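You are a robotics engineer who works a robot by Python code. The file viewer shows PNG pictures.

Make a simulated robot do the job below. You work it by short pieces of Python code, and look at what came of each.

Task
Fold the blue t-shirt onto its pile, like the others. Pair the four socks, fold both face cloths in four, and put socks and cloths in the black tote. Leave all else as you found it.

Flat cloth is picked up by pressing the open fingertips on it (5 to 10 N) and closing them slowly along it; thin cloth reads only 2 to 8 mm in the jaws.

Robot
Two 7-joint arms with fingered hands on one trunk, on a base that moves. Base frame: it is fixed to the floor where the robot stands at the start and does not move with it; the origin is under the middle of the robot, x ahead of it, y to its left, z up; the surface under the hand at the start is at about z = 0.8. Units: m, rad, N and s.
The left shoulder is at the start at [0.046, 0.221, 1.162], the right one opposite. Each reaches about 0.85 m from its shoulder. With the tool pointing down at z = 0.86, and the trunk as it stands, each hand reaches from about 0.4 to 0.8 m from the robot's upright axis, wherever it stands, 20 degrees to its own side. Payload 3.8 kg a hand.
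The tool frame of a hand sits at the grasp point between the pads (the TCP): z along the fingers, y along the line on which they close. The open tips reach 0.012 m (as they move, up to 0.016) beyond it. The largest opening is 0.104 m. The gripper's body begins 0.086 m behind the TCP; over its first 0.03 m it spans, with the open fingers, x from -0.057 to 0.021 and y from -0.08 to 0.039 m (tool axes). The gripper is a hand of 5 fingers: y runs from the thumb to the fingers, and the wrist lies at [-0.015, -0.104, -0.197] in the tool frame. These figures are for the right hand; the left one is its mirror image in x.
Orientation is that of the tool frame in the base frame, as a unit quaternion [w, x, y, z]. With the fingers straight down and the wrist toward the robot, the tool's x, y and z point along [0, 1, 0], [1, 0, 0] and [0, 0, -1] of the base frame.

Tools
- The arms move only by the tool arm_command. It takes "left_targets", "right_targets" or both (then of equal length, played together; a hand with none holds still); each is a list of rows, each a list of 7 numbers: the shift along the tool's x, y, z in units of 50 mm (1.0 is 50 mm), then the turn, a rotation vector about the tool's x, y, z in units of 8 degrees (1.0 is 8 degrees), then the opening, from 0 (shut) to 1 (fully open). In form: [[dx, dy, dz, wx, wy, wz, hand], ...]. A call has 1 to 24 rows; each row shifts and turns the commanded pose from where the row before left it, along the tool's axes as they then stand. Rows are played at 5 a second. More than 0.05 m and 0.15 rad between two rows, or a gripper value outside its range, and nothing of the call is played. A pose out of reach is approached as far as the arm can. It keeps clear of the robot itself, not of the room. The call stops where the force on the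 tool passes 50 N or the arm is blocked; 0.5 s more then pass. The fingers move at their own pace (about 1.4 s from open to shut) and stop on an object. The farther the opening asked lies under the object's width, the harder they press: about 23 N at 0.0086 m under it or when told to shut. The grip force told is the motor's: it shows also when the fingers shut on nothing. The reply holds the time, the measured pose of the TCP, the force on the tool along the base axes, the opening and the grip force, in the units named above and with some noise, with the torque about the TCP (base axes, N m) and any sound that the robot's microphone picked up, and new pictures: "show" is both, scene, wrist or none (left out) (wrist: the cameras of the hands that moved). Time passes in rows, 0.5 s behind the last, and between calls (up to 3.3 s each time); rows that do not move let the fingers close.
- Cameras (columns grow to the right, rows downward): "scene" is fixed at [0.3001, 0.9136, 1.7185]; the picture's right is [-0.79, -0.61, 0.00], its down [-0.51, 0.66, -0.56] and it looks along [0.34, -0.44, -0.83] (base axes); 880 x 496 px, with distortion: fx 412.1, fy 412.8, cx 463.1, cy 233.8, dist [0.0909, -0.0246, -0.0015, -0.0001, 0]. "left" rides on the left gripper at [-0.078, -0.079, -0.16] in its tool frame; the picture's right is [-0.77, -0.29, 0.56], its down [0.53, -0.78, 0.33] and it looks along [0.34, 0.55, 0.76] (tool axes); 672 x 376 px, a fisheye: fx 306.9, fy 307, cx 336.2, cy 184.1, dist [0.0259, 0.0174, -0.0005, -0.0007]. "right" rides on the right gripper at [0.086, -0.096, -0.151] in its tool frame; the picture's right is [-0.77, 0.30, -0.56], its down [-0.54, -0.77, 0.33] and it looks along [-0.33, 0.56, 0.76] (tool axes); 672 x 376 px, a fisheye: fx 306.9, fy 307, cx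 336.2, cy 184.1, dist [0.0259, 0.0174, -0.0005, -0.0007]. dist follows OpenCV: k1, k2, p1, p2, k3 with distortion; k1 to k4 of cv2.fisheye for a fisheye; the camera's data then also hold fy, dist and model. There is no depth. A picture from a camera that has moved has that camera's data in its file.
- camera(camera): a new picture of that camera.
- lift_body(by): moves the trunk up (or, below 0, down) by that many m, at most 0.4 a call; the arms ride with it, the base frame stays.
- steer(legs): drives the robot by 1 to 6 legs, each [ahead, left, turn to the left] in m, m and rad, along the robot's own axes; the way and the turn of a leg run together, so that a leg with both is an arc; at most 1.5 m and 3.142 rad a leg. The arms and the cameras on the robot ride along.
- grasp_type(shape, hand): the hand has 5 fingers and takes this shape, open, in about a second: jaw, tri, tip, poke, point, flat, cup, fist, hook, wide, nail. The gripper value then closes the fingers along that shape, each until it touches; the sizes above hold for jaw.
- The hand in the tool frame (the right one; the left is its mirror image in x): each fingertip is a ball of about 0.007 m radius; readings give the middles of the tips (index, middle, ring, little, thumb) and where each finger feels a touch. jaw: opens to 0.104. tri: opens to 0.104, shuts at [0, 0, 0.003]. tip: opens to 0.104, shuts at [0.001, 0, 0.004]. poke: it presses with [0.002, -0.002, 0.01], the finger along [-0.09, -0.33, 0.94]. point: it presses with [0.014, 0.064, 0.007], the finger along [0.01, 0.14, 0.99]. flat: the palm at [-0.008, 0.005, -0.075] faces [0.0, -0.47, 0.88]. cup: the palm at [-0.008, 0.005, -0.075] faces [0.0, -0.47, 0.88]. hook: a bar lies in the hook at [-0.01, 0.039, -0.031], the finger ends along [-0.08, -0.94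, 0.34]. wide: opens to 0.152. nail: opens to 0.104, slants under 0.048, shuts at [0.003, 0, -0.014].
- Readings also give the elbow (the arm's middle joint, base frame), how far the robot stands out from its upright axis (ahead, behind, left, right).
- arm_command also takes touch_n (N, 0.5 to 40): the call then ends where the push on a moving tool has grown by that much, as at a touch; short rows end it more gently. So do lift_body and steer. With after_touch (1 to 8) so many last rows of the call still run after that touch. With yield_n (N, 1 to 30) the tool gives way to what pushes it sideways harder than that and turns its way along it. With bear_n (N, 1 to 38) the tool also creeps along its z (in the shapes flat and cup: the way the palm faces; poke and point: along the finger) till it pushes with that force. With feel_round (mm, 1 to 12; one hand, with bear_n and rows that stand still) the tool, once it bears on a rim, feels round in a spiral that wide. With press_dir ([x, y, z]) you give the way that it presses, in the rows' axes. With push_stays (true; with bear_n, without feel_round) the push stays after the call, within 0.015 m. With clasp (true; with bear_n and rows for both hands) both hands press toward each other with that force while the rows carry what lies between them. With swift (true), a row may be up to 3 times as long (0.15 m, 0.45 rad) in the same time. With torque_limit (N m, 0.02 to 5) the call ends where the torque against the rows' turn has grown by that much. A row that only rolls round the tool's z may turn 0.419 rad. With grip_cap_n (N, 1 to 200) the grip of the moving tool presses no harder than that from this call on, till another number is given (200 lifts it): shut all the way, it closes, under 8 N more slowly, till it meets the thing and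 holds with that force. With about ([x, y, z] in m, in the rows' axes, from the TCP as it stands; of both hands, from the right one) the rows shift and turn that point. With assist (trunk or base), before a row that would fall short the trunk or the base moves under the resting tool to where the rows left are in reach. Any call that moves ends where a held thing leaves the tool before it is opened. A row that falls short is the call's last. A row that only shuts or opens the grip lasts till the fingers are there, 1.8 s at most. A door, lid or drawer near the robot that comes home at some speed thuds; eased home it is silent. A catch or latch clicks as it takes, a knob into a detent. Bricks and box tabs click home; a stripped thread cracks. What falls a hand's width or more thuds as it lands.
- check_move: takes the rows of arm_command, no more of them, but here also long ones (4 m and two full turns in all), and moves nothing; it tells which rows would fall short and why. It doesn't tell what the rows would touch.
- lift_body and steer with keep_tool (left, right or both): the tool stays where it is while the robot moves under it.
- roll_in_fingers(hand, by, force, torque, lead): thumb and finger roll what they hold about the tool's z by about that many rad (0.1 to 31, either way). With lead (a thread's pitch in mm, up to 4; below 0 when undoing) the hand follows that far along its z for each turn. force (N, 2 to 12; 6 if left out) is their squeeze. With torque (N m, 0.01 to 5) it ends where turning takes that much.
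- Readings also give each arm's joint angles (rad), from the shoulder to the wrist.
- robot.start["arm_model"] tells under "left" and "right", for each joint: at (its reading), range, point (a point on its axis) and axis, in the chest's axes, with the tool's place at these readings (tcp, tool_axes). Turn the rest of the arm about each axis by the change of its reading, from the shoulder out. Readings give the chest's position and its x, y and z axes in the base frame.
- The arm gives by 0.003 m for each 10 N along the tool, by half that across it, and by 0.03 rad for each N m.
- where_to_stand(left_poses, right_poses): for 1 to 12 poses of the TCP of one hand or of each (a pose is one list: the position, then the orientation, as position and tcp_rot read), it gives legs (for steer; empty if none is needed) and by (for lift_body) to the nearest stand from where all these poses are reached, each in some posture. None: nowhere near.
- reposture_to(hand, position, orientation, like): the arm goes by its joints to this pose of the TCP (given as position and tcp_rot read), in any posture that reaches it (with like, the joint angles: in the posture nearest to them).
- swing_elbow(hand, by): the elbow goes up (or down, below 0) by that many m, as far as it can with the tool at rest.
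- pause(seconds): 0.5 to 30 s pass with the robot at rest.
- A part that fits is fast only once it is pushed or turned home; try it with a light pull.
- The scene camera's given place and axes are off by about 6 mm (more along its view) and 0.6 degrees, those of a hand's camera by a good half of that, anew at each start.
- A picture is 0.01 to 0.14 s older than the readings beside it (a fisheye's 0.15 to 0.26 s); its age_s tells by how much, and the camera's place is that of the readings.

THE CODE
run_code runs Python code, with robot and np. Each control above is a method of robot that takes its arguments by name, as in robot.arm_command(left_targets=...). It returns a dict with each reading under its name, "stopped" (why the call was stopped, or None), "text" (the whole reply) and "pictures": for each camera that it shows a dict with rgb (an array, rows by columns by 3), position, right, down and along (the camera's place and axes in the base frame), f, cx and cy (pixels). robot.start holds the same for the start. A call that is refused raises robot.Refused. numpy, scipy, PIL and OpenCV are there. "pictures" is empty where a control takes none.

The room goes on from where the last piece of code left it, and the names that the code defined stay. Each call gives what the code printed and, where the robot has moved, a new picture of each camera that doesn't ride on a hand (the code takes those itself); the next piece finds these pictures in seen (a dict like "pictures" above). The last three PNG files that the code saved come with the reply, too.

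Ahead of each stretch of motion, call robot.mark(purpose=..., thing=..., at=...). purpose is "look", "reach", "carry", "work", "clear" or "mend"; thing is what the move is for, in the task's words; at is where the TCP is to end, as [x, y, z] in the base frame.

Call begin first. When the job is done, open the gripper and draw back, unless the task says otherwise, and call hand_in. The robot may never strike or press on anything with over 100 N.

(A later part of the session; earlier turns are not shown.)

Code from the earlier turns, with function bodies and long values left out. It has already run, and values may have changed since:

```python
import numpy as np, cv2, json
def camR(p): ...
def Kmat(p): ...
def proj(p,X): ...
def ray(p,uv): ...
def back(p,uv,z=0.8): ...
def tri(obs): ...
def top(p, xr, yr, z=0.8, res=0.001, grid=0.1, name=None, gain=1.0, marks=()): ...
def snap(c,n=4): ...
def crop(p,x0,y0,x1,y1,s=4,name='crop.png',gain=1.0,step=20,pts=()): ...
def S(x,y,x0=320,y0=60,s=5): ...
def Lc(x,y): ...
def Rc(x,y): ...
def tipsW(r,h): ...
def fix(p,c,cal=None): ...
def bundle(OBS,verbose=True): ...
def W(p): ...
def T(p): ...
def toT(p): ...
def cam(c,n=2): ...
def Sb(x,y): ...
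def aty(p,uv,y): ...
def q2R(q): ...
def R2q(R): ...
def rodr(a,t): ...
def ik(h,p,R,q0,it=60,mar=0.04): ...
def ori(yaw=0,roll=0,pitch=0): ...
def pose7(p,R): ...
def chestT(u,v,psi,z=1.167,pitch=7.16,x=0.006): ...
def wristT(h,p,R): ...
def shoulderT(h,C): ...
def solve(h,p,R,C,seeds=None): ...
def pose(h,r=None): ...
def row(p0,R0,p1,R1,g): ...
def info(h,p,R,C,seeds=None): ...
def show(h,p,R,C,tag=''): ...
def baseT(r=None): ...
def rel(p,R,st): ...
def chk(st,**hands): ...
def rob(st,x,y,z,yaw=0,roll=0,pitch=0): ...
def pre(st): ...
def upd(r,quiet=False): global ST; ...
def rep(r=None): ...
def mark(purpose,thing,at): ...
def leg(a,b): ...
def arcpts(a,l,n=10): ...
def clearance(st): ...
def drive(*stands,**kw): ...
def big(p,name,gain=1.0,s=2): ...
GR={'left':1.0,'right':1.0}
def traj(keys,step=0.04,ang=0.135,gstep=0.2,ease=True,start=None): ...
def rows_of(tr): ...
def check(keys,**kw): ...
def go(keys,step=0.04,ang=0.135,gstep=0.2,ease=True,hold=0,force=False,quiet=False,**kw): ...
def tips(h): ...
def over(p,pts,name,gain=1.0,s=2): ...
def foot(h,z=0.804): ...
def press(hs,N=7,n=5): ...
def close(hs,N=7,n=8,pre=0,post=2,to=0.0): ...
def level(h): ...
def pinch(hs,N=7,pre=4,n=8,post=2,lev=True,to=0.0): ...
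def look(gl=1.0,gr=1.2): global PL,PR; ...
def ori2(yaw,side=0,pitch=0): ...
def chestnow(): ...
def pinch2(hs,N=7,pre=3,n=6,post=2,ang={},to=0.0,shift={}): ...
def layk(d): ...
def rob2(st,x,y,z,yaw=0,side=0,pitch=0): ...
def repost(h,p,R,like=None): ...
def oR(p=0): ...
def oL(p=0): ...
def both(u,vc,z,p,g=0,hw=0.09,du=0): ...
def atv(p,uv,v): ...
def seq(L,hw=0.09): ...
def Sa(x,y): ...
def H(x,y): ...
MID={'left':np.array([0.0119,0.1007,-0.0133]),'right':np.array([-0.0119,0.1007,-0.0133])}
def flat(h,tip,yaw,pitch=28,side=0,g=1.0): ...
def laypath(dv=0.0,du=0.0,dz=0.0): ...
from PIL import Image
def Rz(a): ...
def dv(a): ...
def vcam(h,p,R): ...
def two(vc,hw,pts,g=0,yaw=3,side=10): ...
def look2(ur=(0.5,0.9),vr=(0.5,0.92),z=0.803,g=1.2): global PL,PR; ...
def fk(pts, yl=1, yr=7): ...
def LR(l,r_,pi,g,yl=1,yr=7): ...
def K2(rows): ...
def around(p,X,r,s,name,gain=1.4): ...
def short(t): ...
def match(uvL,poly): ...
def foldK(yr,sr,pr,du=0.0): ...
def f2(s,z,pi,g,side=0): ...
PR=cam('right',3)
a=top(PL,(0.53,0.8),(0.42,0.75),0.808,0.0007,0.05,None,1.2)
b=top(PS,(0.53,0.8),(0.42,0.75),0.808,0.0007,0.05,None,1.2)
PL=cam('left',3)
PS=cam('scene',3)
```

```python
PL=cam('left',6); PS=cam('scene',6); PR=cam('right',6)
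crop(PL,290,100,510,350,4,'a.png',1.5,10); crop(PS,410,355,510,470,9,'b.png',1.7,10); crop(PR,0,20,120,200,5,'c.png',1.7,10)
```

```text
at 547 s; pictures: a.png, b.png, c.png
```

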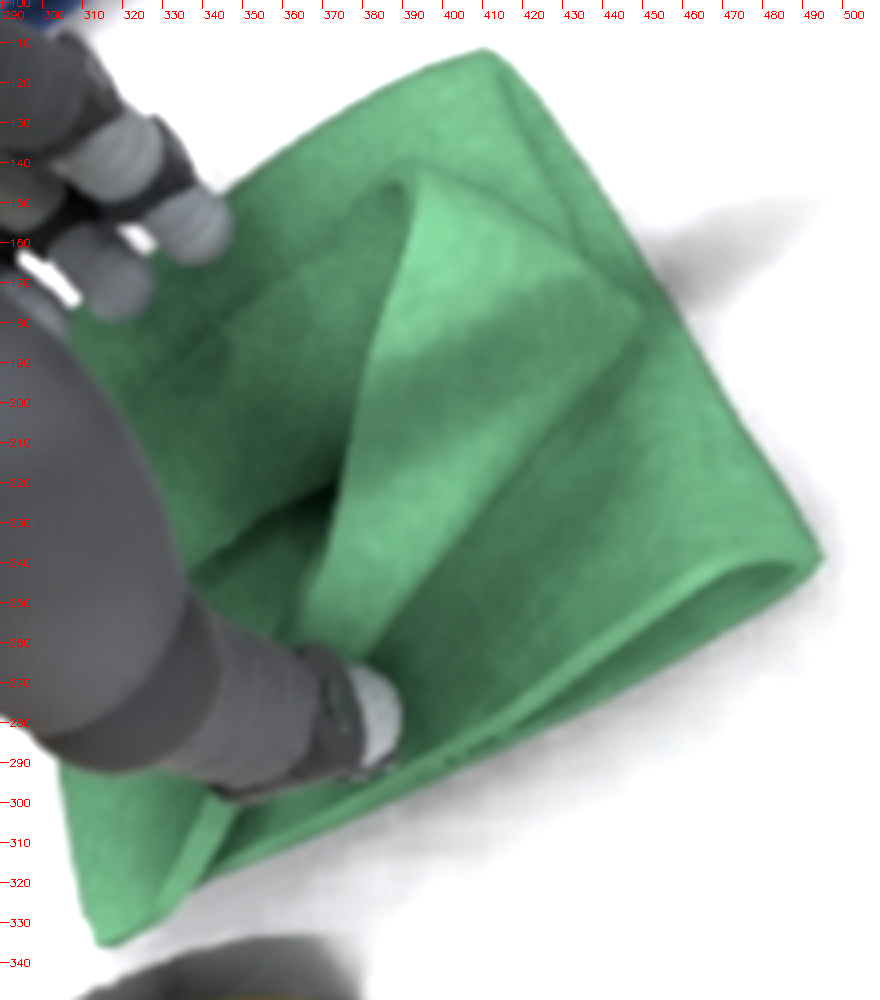

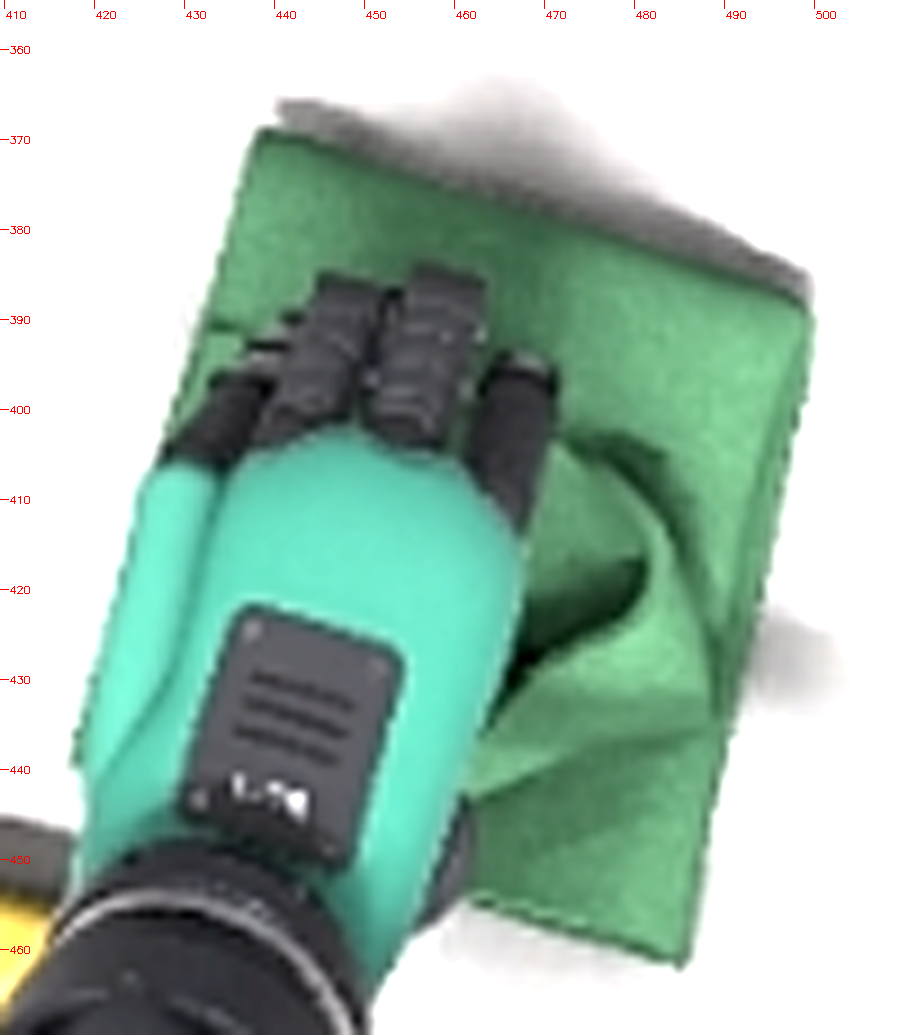

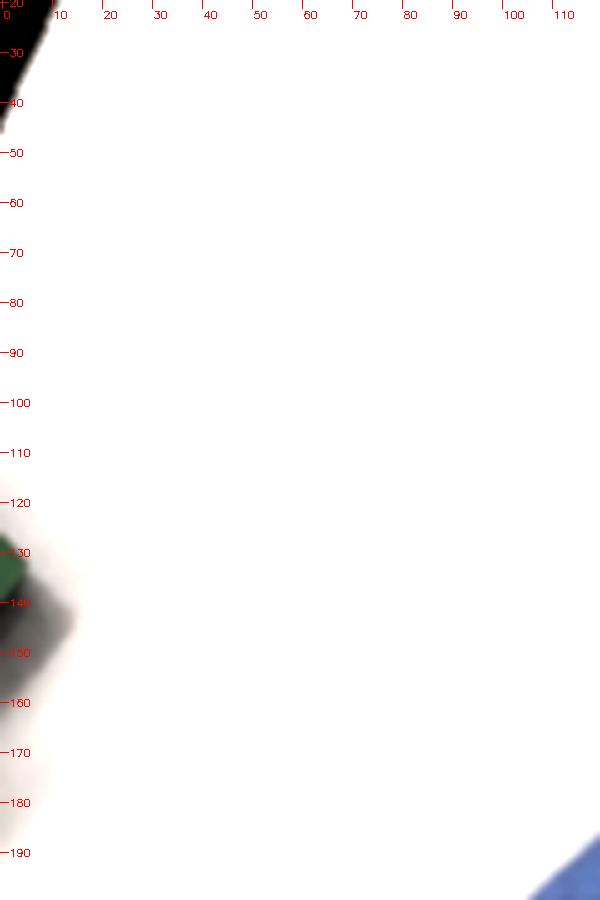

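```python
for nm,a,b in [('mouth',(481.5,416),(390,146)),('nearfold',(489.5,434.5),(450,180)),('spine near',(499,389),(411,112)),('BL near',(485.5,461.5),(495,238)),('cav',(467,428),(373,222))]:
    X,e=tri([(PS,a),(PL,b)]); print(nm,X.round(3),np.round(e,1))
for uv in [(385,145),(370,156),(350,175),(325,195)]: print('lip edge',match(uv,[(482,413),(477,407),(470,403),(460,400),(450,396),(433,391)]))
for uv in [(385,170),(378,200),(372,235),(365,258)]: print('inner edge',match(uv,[(481.5,416),(479,422),(470,428),(466,433),(462,440)]))
print(back(PS,np.array([(433,391),(438,369),(418,439)],float),0.825))
print(back(PL,np.array([(315,336)],float),0.825))
```

```text
mouth [0.606 0.593 0.851] [1.1 3.4]
nearfold [0.584 0.614 0.818] [0.3 0.9]
spine near [0.587 0.525 0.813] [0.9 2.1]
BL near [0.578 0.658 0.804] [1.  3.2]
cav [0.633 0.621 0.833] [2.3 6.9]
lip edge (array([0.608, 0.587, 0.85 ]), array([0.4, 1.3]), array([482., 413.]))
lip edge (array([0.623, 0.579, 0.842]), array([0. , 0.1]), array([477., 407.]))
lip edge (array([0.646, 0.575, 0.833]), array([0.1, 0.2]), array([466., 402.]))
lip edge (array([0.673, 0.574, 0.83 ]), array([0. , 0.1]), array([454., 397.]))
inner edge (array([0.613, 0.608, 0.851]), array([0. , 0.1]), array([477., 423.]))
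inner edge (array([0.624, 0.621, 0.845]), array([0., 0.]), array([469., 429.]))
inner edge (array([0.632, 0.644, 0.848]), array([0.2, 0.6]), array([462., 440.]))
inner edge (array([0.637, 0.648, 0.844]), array([ 3.7, 12.2]), array([462., 440.]))
[[0.71805773 0.57406444 0.825     ]
 [0.72352727 0.52916083 0.825     ]
 [0.71485047 0.66497992 0.825     ]]
[0.69832977 0.6782287  0.825     ]
at 547 s; pictures: none, as the robot has not moved
```

```python
print(MID)
def sw(p,pi): return flat('left',p,-87,pitch=pi)
mark('mend','green face cloth',sw((0.637,0.612,0.836),-20)[0])
r=go({'left':[sw((0.655,0.56,0.862),2),sw((0.633,0.547,0.852),-14),sw((0.630,0.553,0.837),-20),sw((0.637,0.612,0.836),-20)]},step=0.015,gstep=0.15)
print(tips('left').round(3))
PL=cam('left',4); PS=cam('scene',4)
big(PL,'a.png',1.3); crop(PS,410,355,510,470,9,'b.png',1.7,10)
```

```text
{'left': array([ 0.0107,  0.1061, -0.0191]), 'right': array([-0.0107,  0.1061, -0.0191])}
   left joints allow a turn about the tool's z of : [2.618, -1.92]
   stops so far : 1
L [0.6208 0.7172 0.854 ] yaw -87 z [-0.02  0.34 -0.94] w 0.0966 g 0.1 F [-1.4 -0.   0.3] elb [0.4  0.98 1.06]
R [0.7596 0.2    1.    ] yaw -0 z [ 0.    0.01 -1.  ] w 0.0622 g 0.0 F [-0.2  0.2 -0.4] elb [0.36 0.05 1.13]
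base [ 0.2    0.534 -0.191] chest z 1.1665 t 549.5
[[0.617 0.663 0.831]
 [0.634 0.664 0.831]
 [0.651 0.663 0.834]
 [0.666 0.66  0.853]
 [0.618 0.774 0.872]]
at 550 s; pictures: scene, a.png, b.png
```

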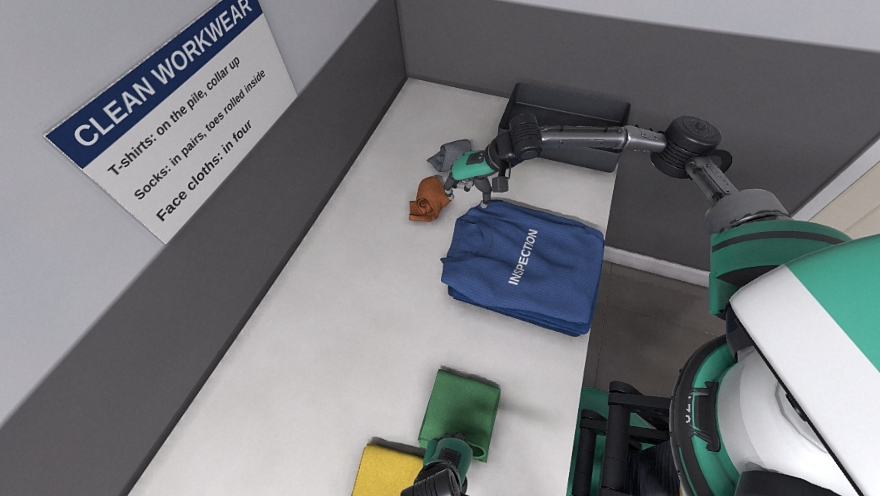

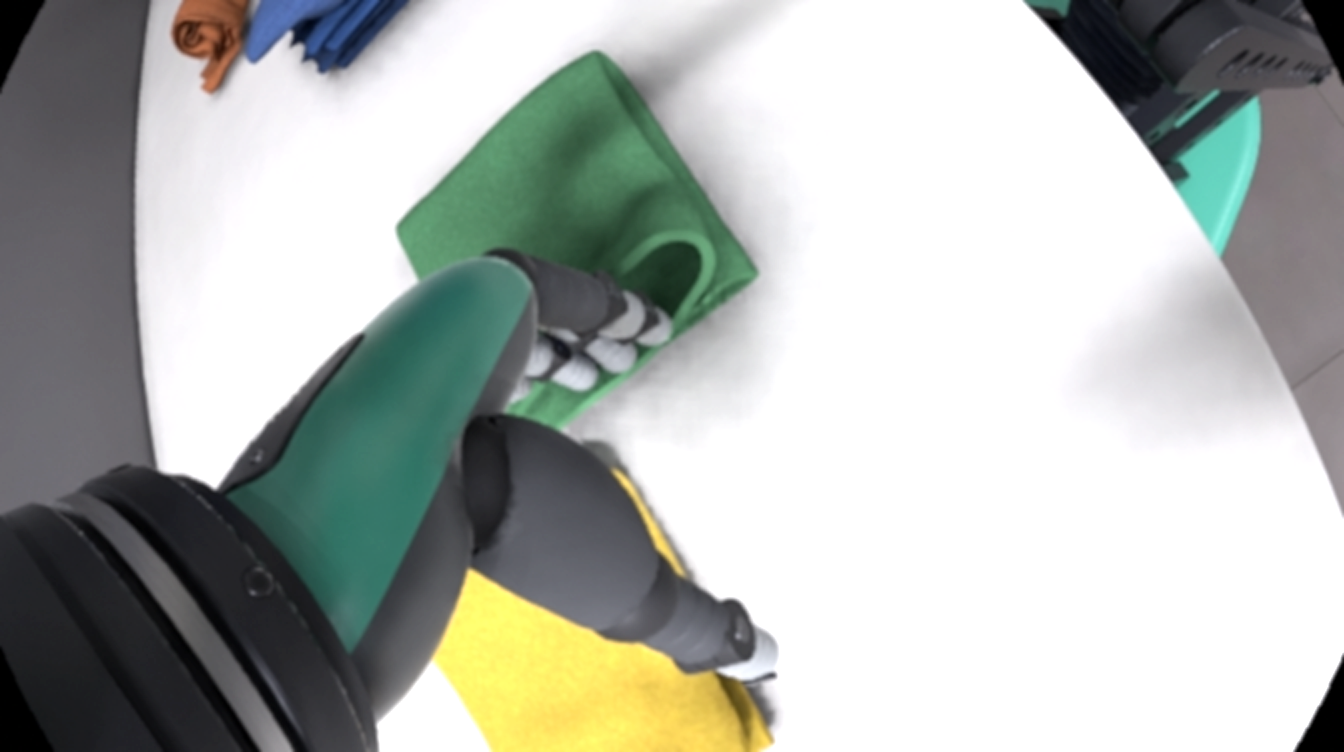

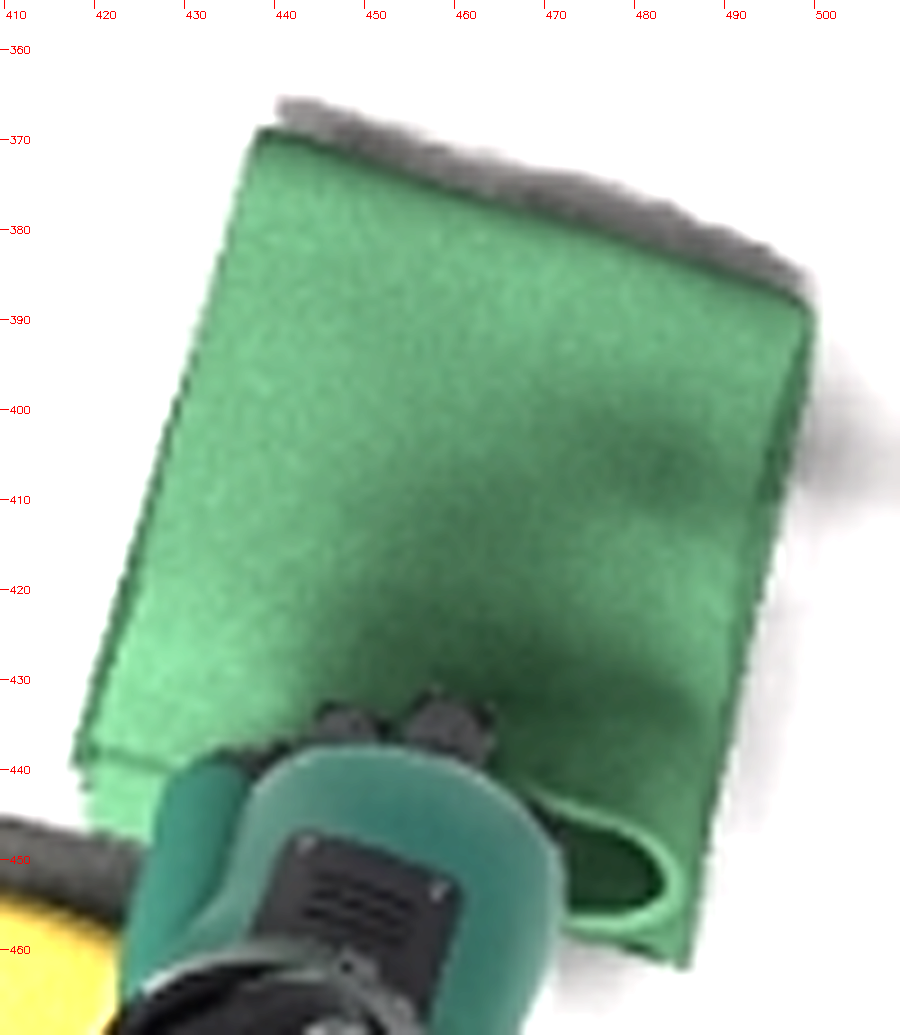

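```python
mark('clear','green face cloth',(0.60,0.95,1.0))
r=go({'left':[((0.62,0.735,0.885),ori2(-85,0,-16),0.95),((0.61,0.82,0.96),ori2(-62,0,-6),0.8),((0.60,0.95,1.0),ori2(-40,0,0),0.7)]})
PL=cam('left',4); PS=cam('scene',6)
big(PL,'a.png',1.2); crop(PS,340,355,510,496,6,'b.png',1.3,10); top(PS,(0.53,0.85),(0.46,0.8),0.82,0.0005,0.05,'c.png',1.2)
```

```text
left joints allow a turn about the tool's z of : [1.396, -3.491]
   stops so far : 1
L [0.6017 0.9509 1.001 ] yaw -40 z [ 0. -0. -1.] w 0.0702 g 0.0 F [-0.8 -0.1 -0.2] elb [0.2  1.04 1.22]
R [0.7597 0.2001 1.0001] yaw -0 z [ 0.    0.01 -1.  ] w 0.0622 g 0.1 F [ 0.1 -0.1  0. ] elb [0.36 0.05 1.13]
base [ 0.2    0.534 -0.191] chest z 1.1664 t 552.4
at 552 s; pictures: scene, a.png, b.png, c.png
```

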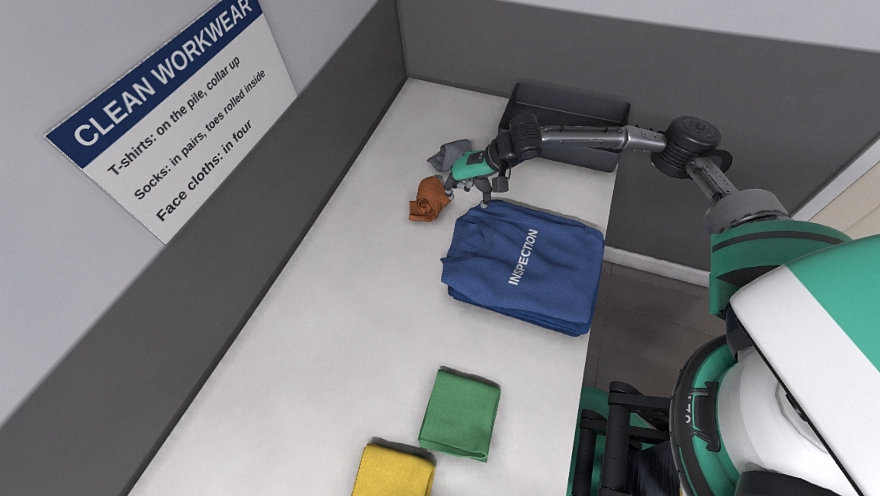

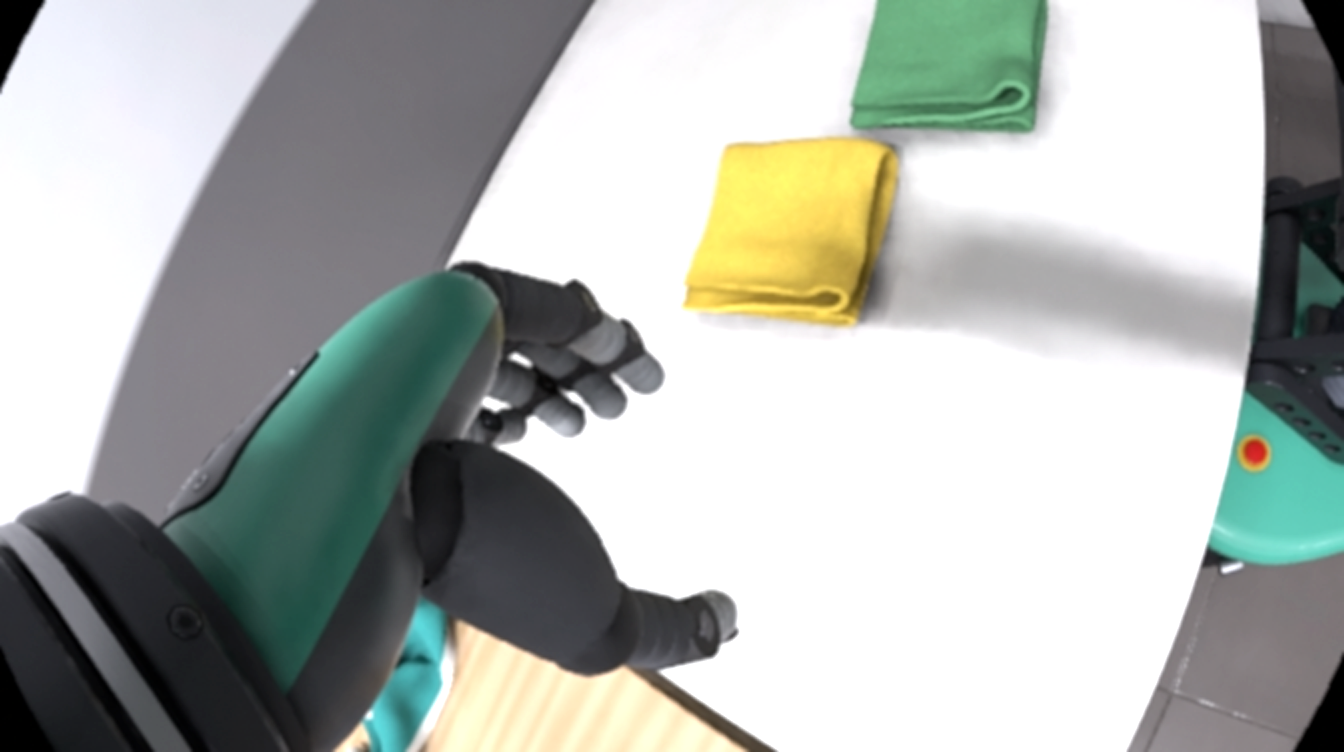

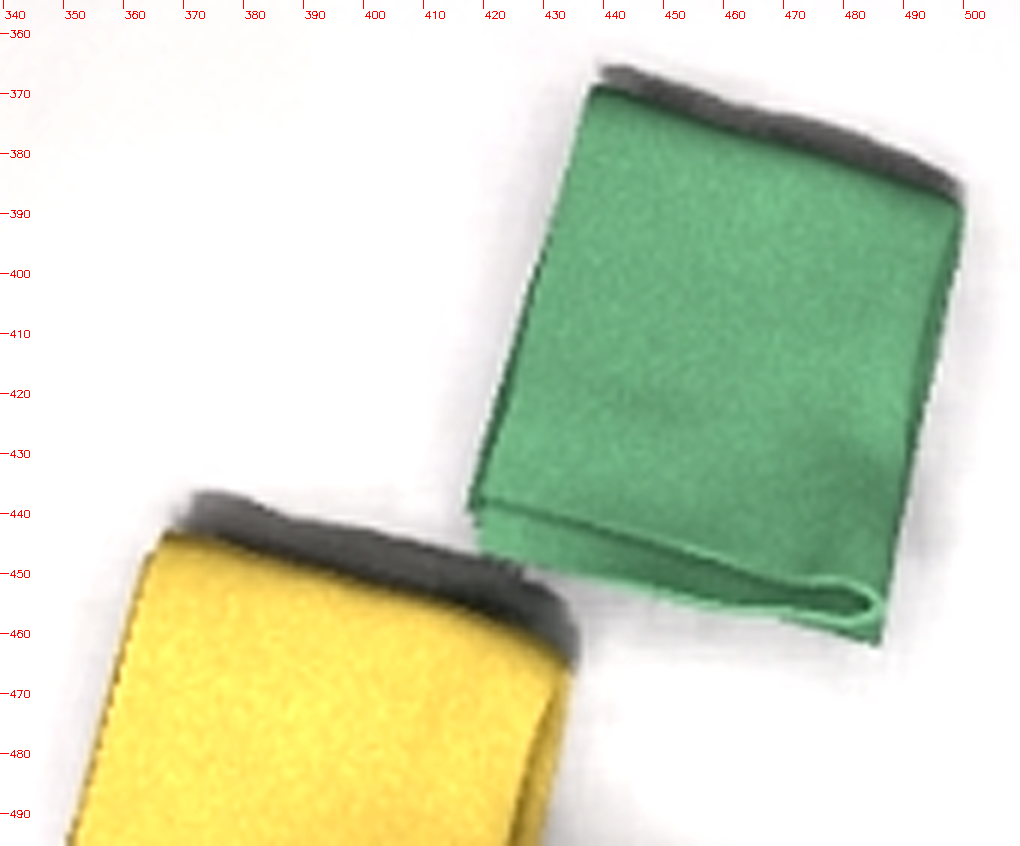

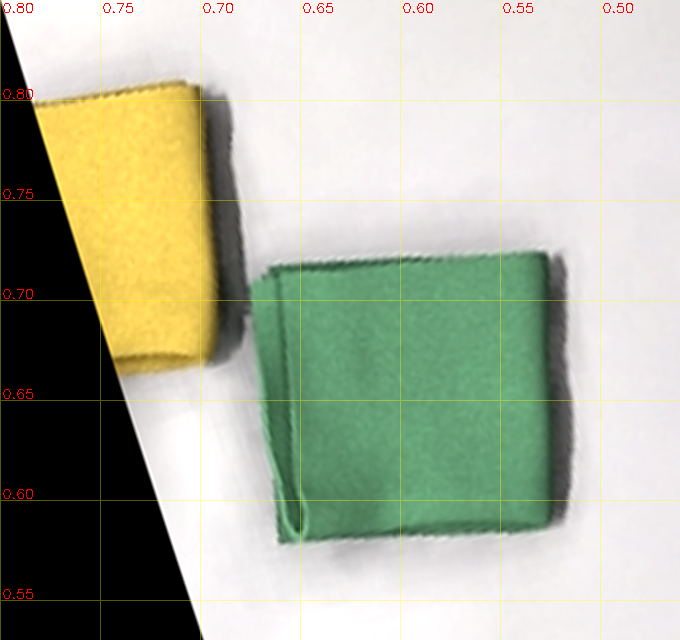

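```python
PR=cam('right',4)
top(PS,(0.78,1.02),(-0.18,0.24),0.825,0.0005,0.05,'a.png',1.4)
big(PR,'b.png',1.4)
def wts(ps):
    r=robot.where_to_stand(right_poses=[pose7(p,R) for p,R in ps]); return {k:v for k,v in r.items() if k in('legs','by')} or r['text'][:200]
socks=[((0.875,0.11,0.82),ori2(15,0,3)),((0.875,-0.07,0.82),ori2(-20,0,3)),((0.73,-0.33,0.92),ori2(-10,-5,22)),((0.68,-0.33,0.83),ori2(-10,-5,-5))]
cl=[((0.655,0.55,0.825),ori2(90,0,15)),((0.735,0.72,0.825),ori2(93,0,15)),((0.53,-0.35,0.93),ori2(-90,0,20)),((0.53,-0.28,0.83),ori2(-90,0,5))]
print(wts(socks)); print(wts(cl)); print(wts(socks+cl))
```

```text
{'legs': [[0.15, -0.15, 0.0]], 'by': -0.1}
{'legs': [[0.15, -0.075, 0.0]], 'by': -0.1}
{'legs': [[0.15, -0.15, 0.0]], 'by': -0.1}
at 552 s; pictures: scene, a.png, b.png
```

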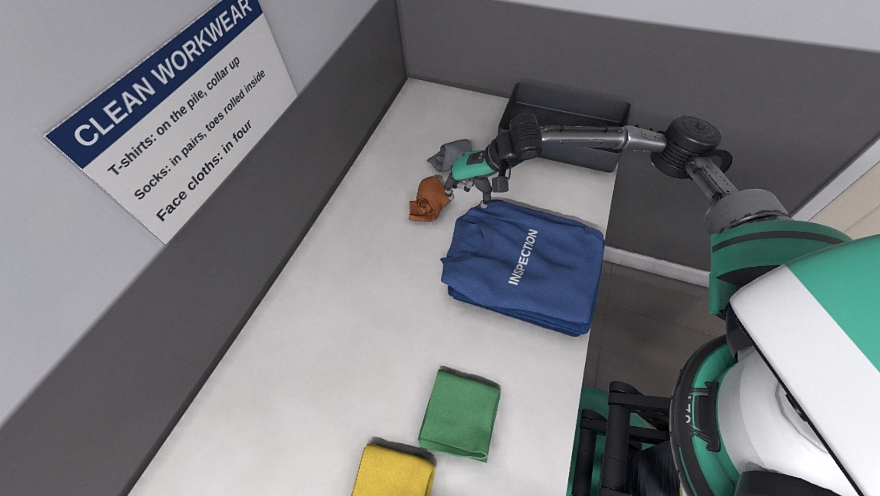

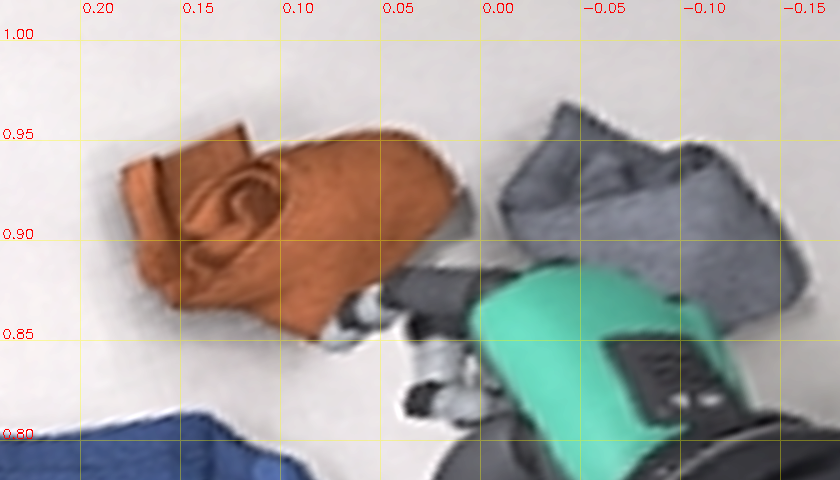

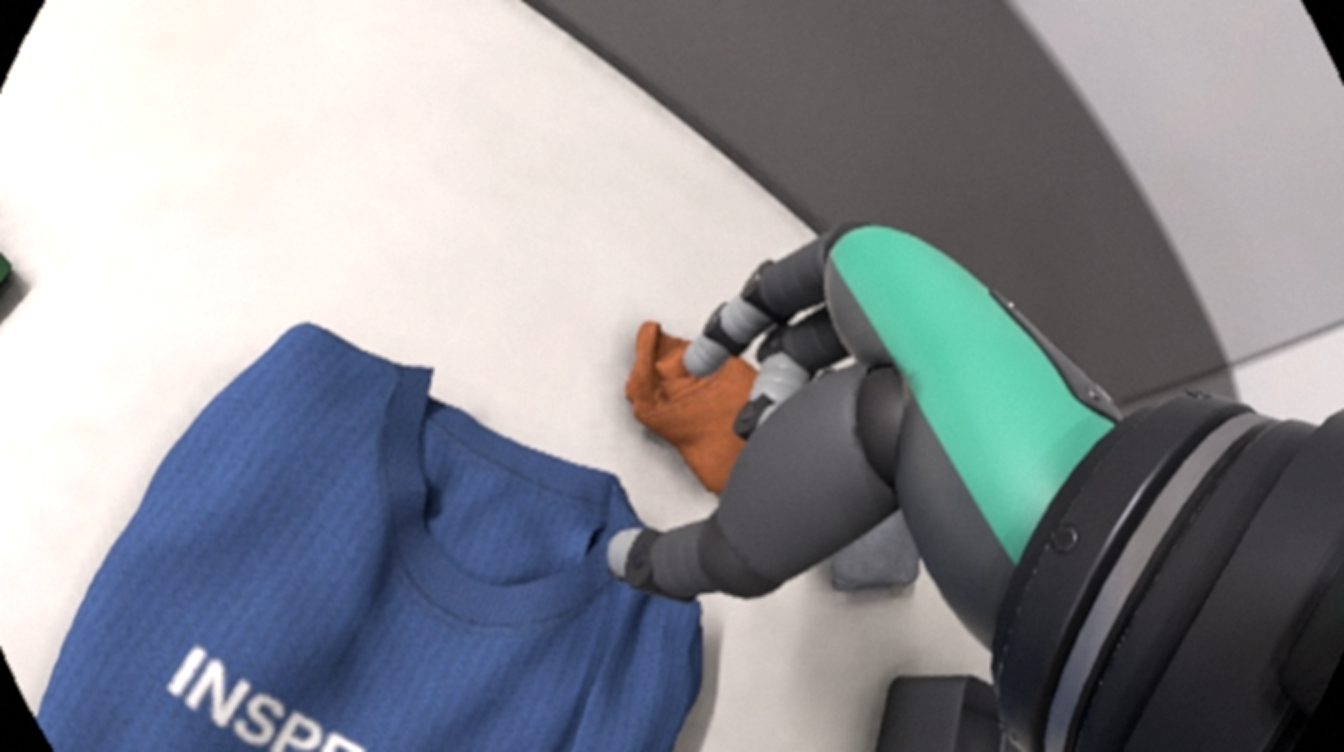

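```python
mark('reach','grey socks',(0.77,-0.034,1.0))
r=drive((0.208,0.30,0))
r=upd(robot.grasp_type(shape='jaw',hand='right'),quiet=True); GR['right']=1.0
PR=cam('right',5); PS=cam('scene',6); PL=cam('left',3)
big(PR,'a.png',1.4); crop(PS,390,120,490,235,8,'b.png',1.4,10)
top(PS,(0.38,0.84),(-0.48,-0.12),0.877,0.0006,0.05,'c.png',2.0)
```

```text
stops so far : 1
L [0.6068 0.71   1.0013] yaw -40 z [-0.  0. -1.] w 0.0706 g 0.0 F [-1.   0.1  0. ] elb [0.21 0.8  1.22]
R [ 0.7684 -0.0392  0.9995] yaw 0 z [-0.  0. -1.] w 0.0622 g 0.0 F [-0.1 -0.3  0.1] elb [ 0.37 -0.19  1.13]
base [ 0.21   0.295 -0.019] chest z 1.1665 t 554.7
at 556 s; pictures: scene, a.png, b.png, c.png
```

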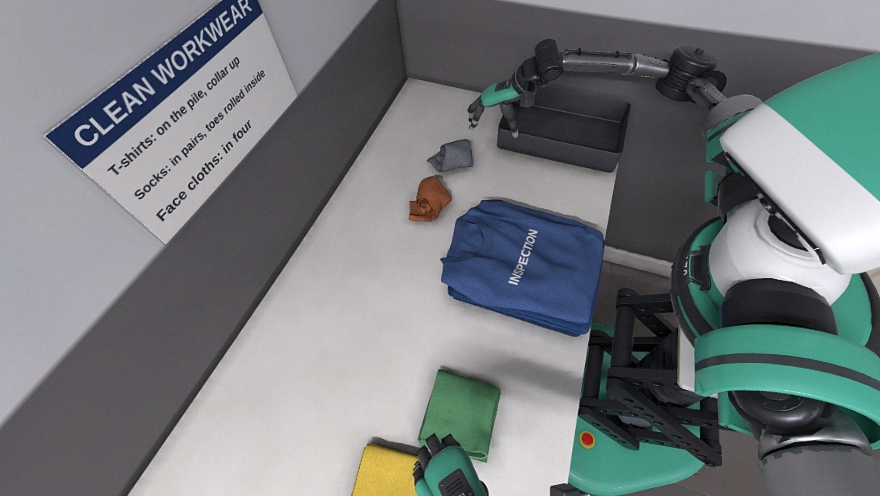

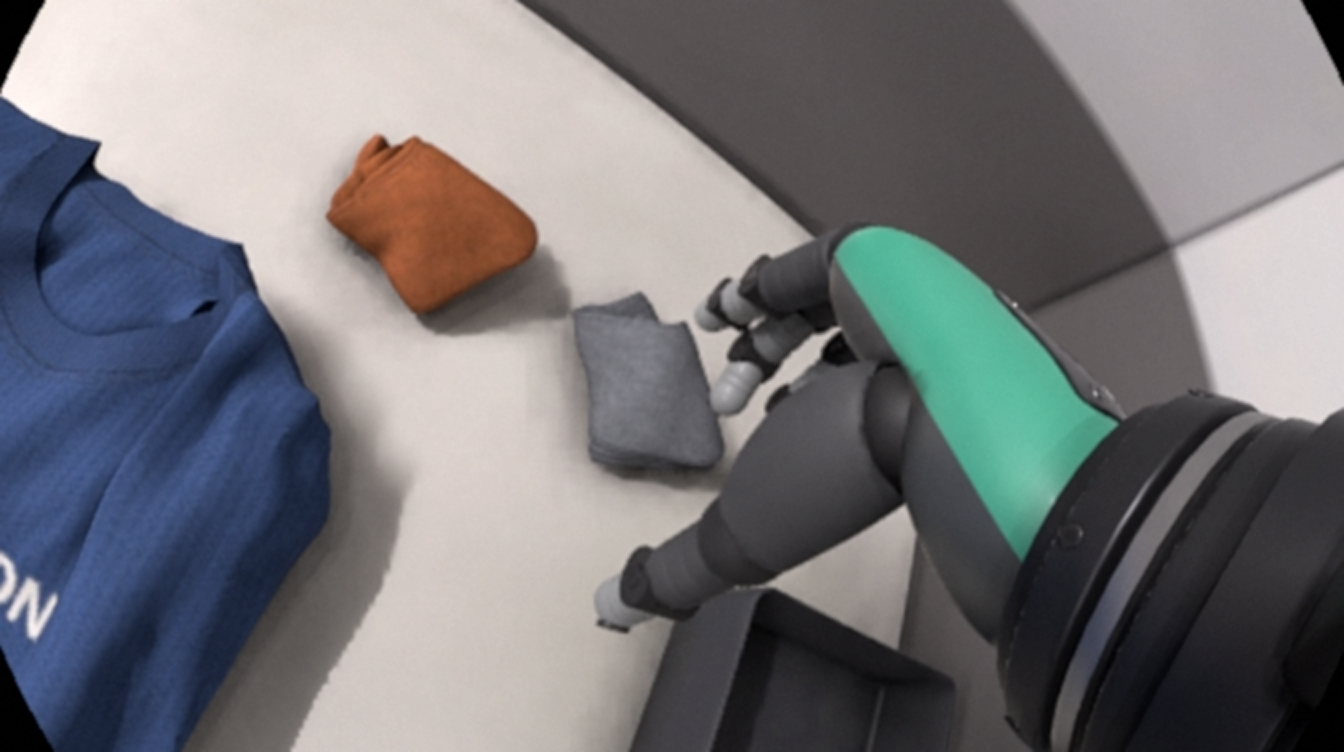

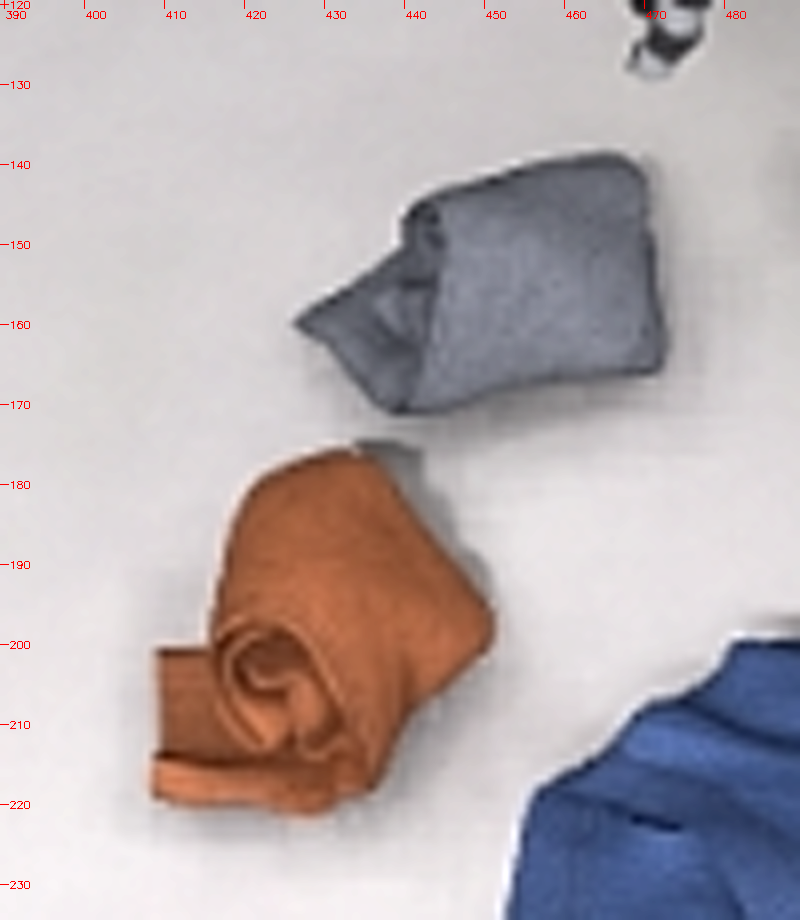

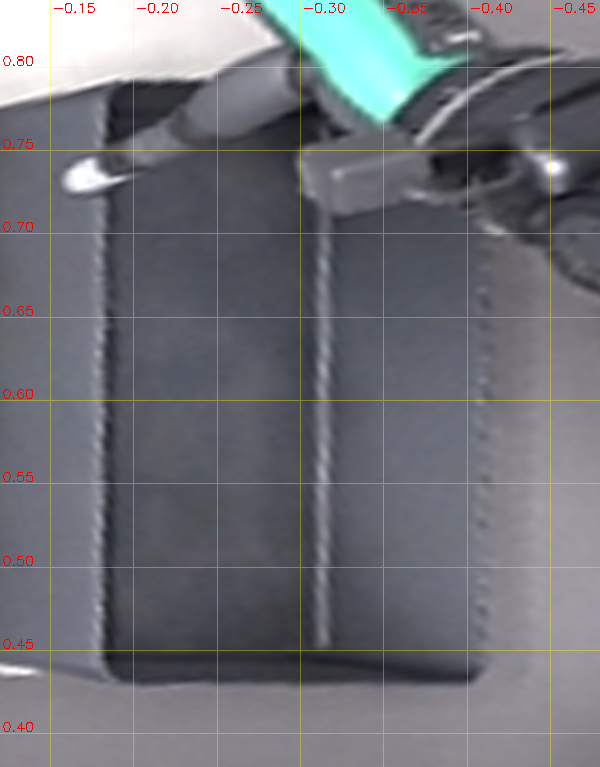

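```python
crop(PR,270,130,380,250,8,'a.png',1.8,10); crop(PR,150,55,290,175,7,'b.png',1.6,10)
for nm,a,b in [('g near-left',(472,165),(296,230)),('g near-right',(468,140),(360,230)),('g far-left',(438,170.5),(288,155)),('g far-right',(441,145),(343,161)),('g cuff tip',(426.5,160),(320,146)),
               ('o near-right',(451,198),(210,156)),('o right',(435,176),(268,120)),('o near-left',(436,218),(164,108)),('o cuff',(409,217),(189,68)),('o top',(423,197),(208,69))]:
    X,e=tri([(PS,a),(PR,b)]); print(nm,X.round(3),np.round(e,1))
top(PR,(0.78,1.02),(-0.18,0.24),0.83,0.0005,0.05,'c.png',1.4)
```

```text
g near-left [ 0.835 -0.079  0.806] [0.8 1.9]
g near-right [ 0.875 -0.159  0.826] [0.2 0.3]
g far-left [ 0.924 -0.022  0.81 ] [0.9 2. ]
g far-right [ 0.935 -0.084  0.854] [0.5 1. ]
g cuff tip [ 0.977 -0.061  0.802] [0.4 0.8]
o near-right [0.853 0.065 0.811] [0.6 1.3]
o right [0.914 0.032 0.853] [0.9 2. ]
o near-left [0.868 0.148 0.817] [0.5 1. ]
o cuff [0.943 0.164 0.813] [0.1 0.1]
o top [0.912 0.127 0.869] [0.7 1.5]
at 556 s; pictures: a.png, b.png, c.png
```

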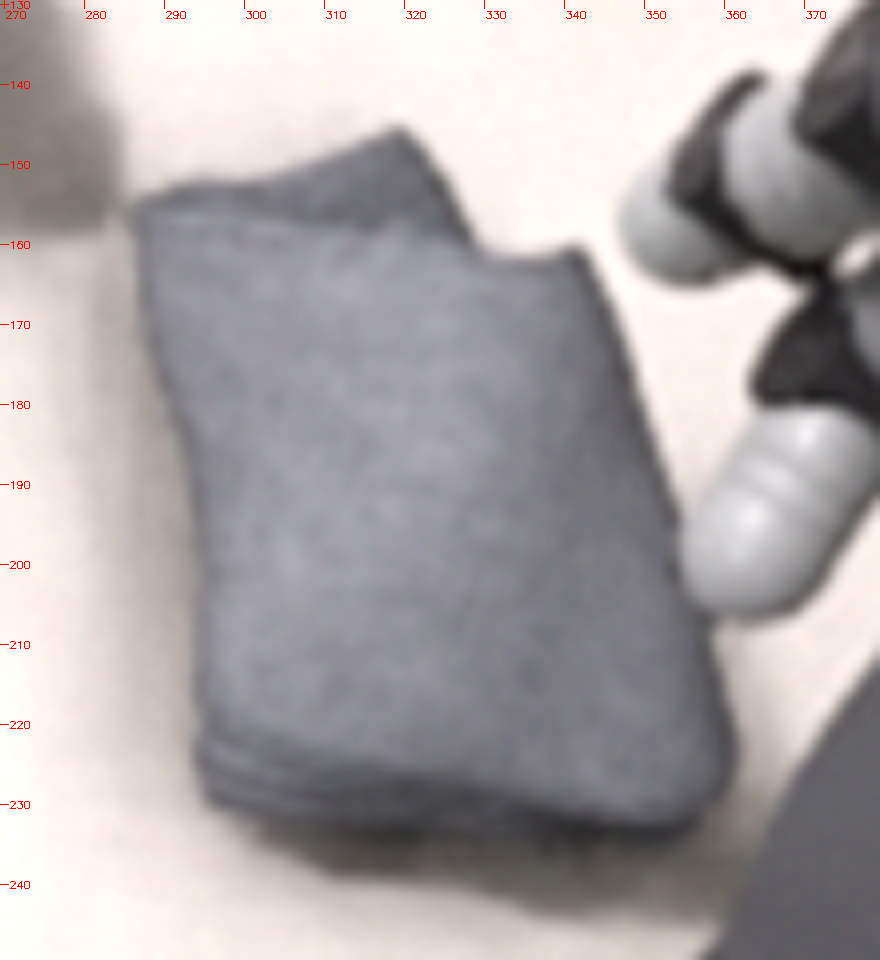

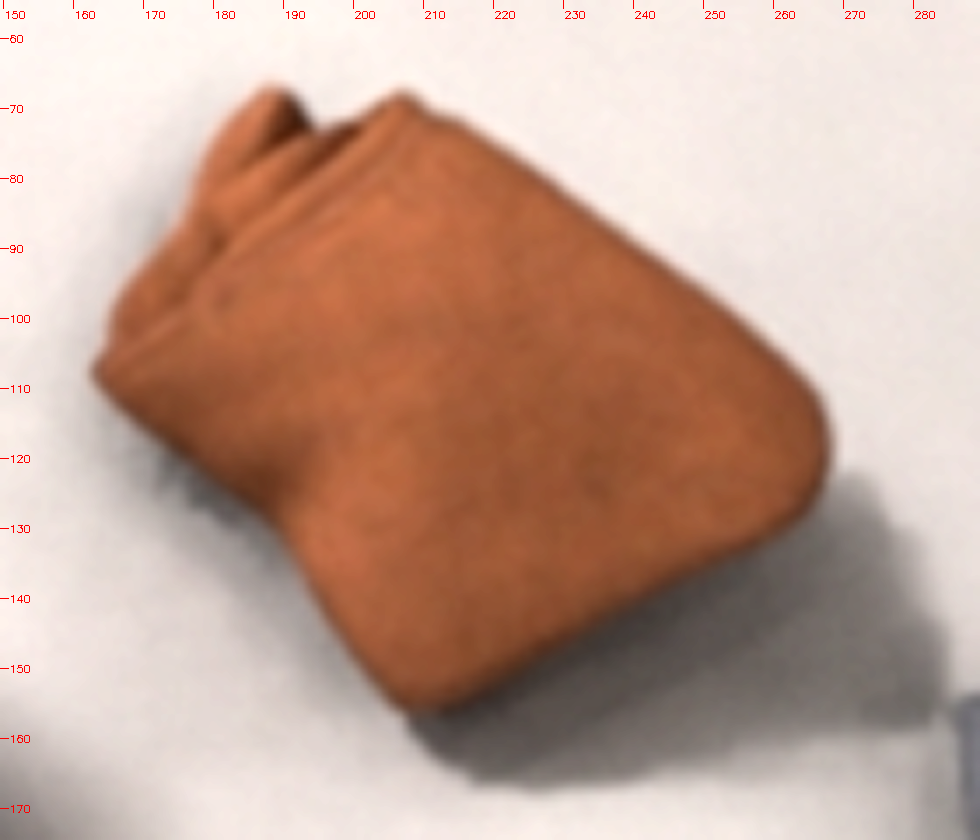

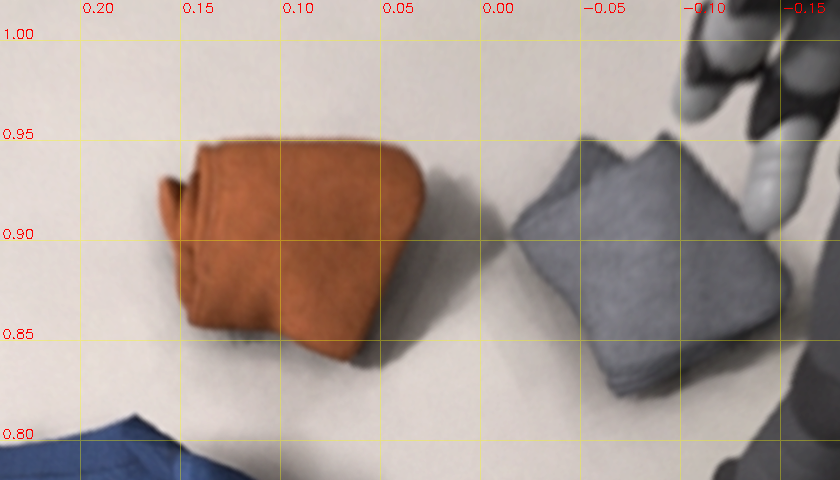

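```python
cg=np.array([0.899,-0.080])
mark('reach','grey socks',(*cg,0.822))
r=go({'right':[((0.86,-0.07,0.93),ori2(-35,0,3),1.0),((*cg,0.872),ori2(-48,0,3),1.0)]},hold=1)
PR=cam('right',4); PS=cam('scene',4)
t=tips('right'); print(t.round(3))
over(PR,[(a[0],a[1],0.81) for a in t],'a.png',1.5); crop(PS,400,90,520,200,8,'b.png',1.4,10,pts=[proj(PS,np.array((a[0],a[1],0.81))) for a in t])
```

```text
right joints allow a turn about the tool's z of : [0.524, -1.571]
   stops so far : 1
L [0.6064 0.7117 1.0012] yaw -40 z [-0.  0. -1.] w 0.0706 g 0.0 F [-0.4 -0.1  0.1] elb [0.21 0.8  1.22]
R [ 0.8988 -0.0805  0.8722] yaw -48 z [ 0.04 -0.04 -1.  ] w 0.1030 g 0.0 F [-0.   0.2  0. ] elb [ 0.49 -0.08  1.07]
base [ 0.21   0.295 -0.019] chest z 1.1667 t 557.8
[[ 0.941 -0.119  0.873]
 [ 0.93  -0.132  0.871]
 [ 0.917 -0.143  0.875]
 [ 0.903 -0.15   0.893]
 [ 0.859 -0.036  0.867]]
at 558 s; pictures: scene, a.png, b.png
```

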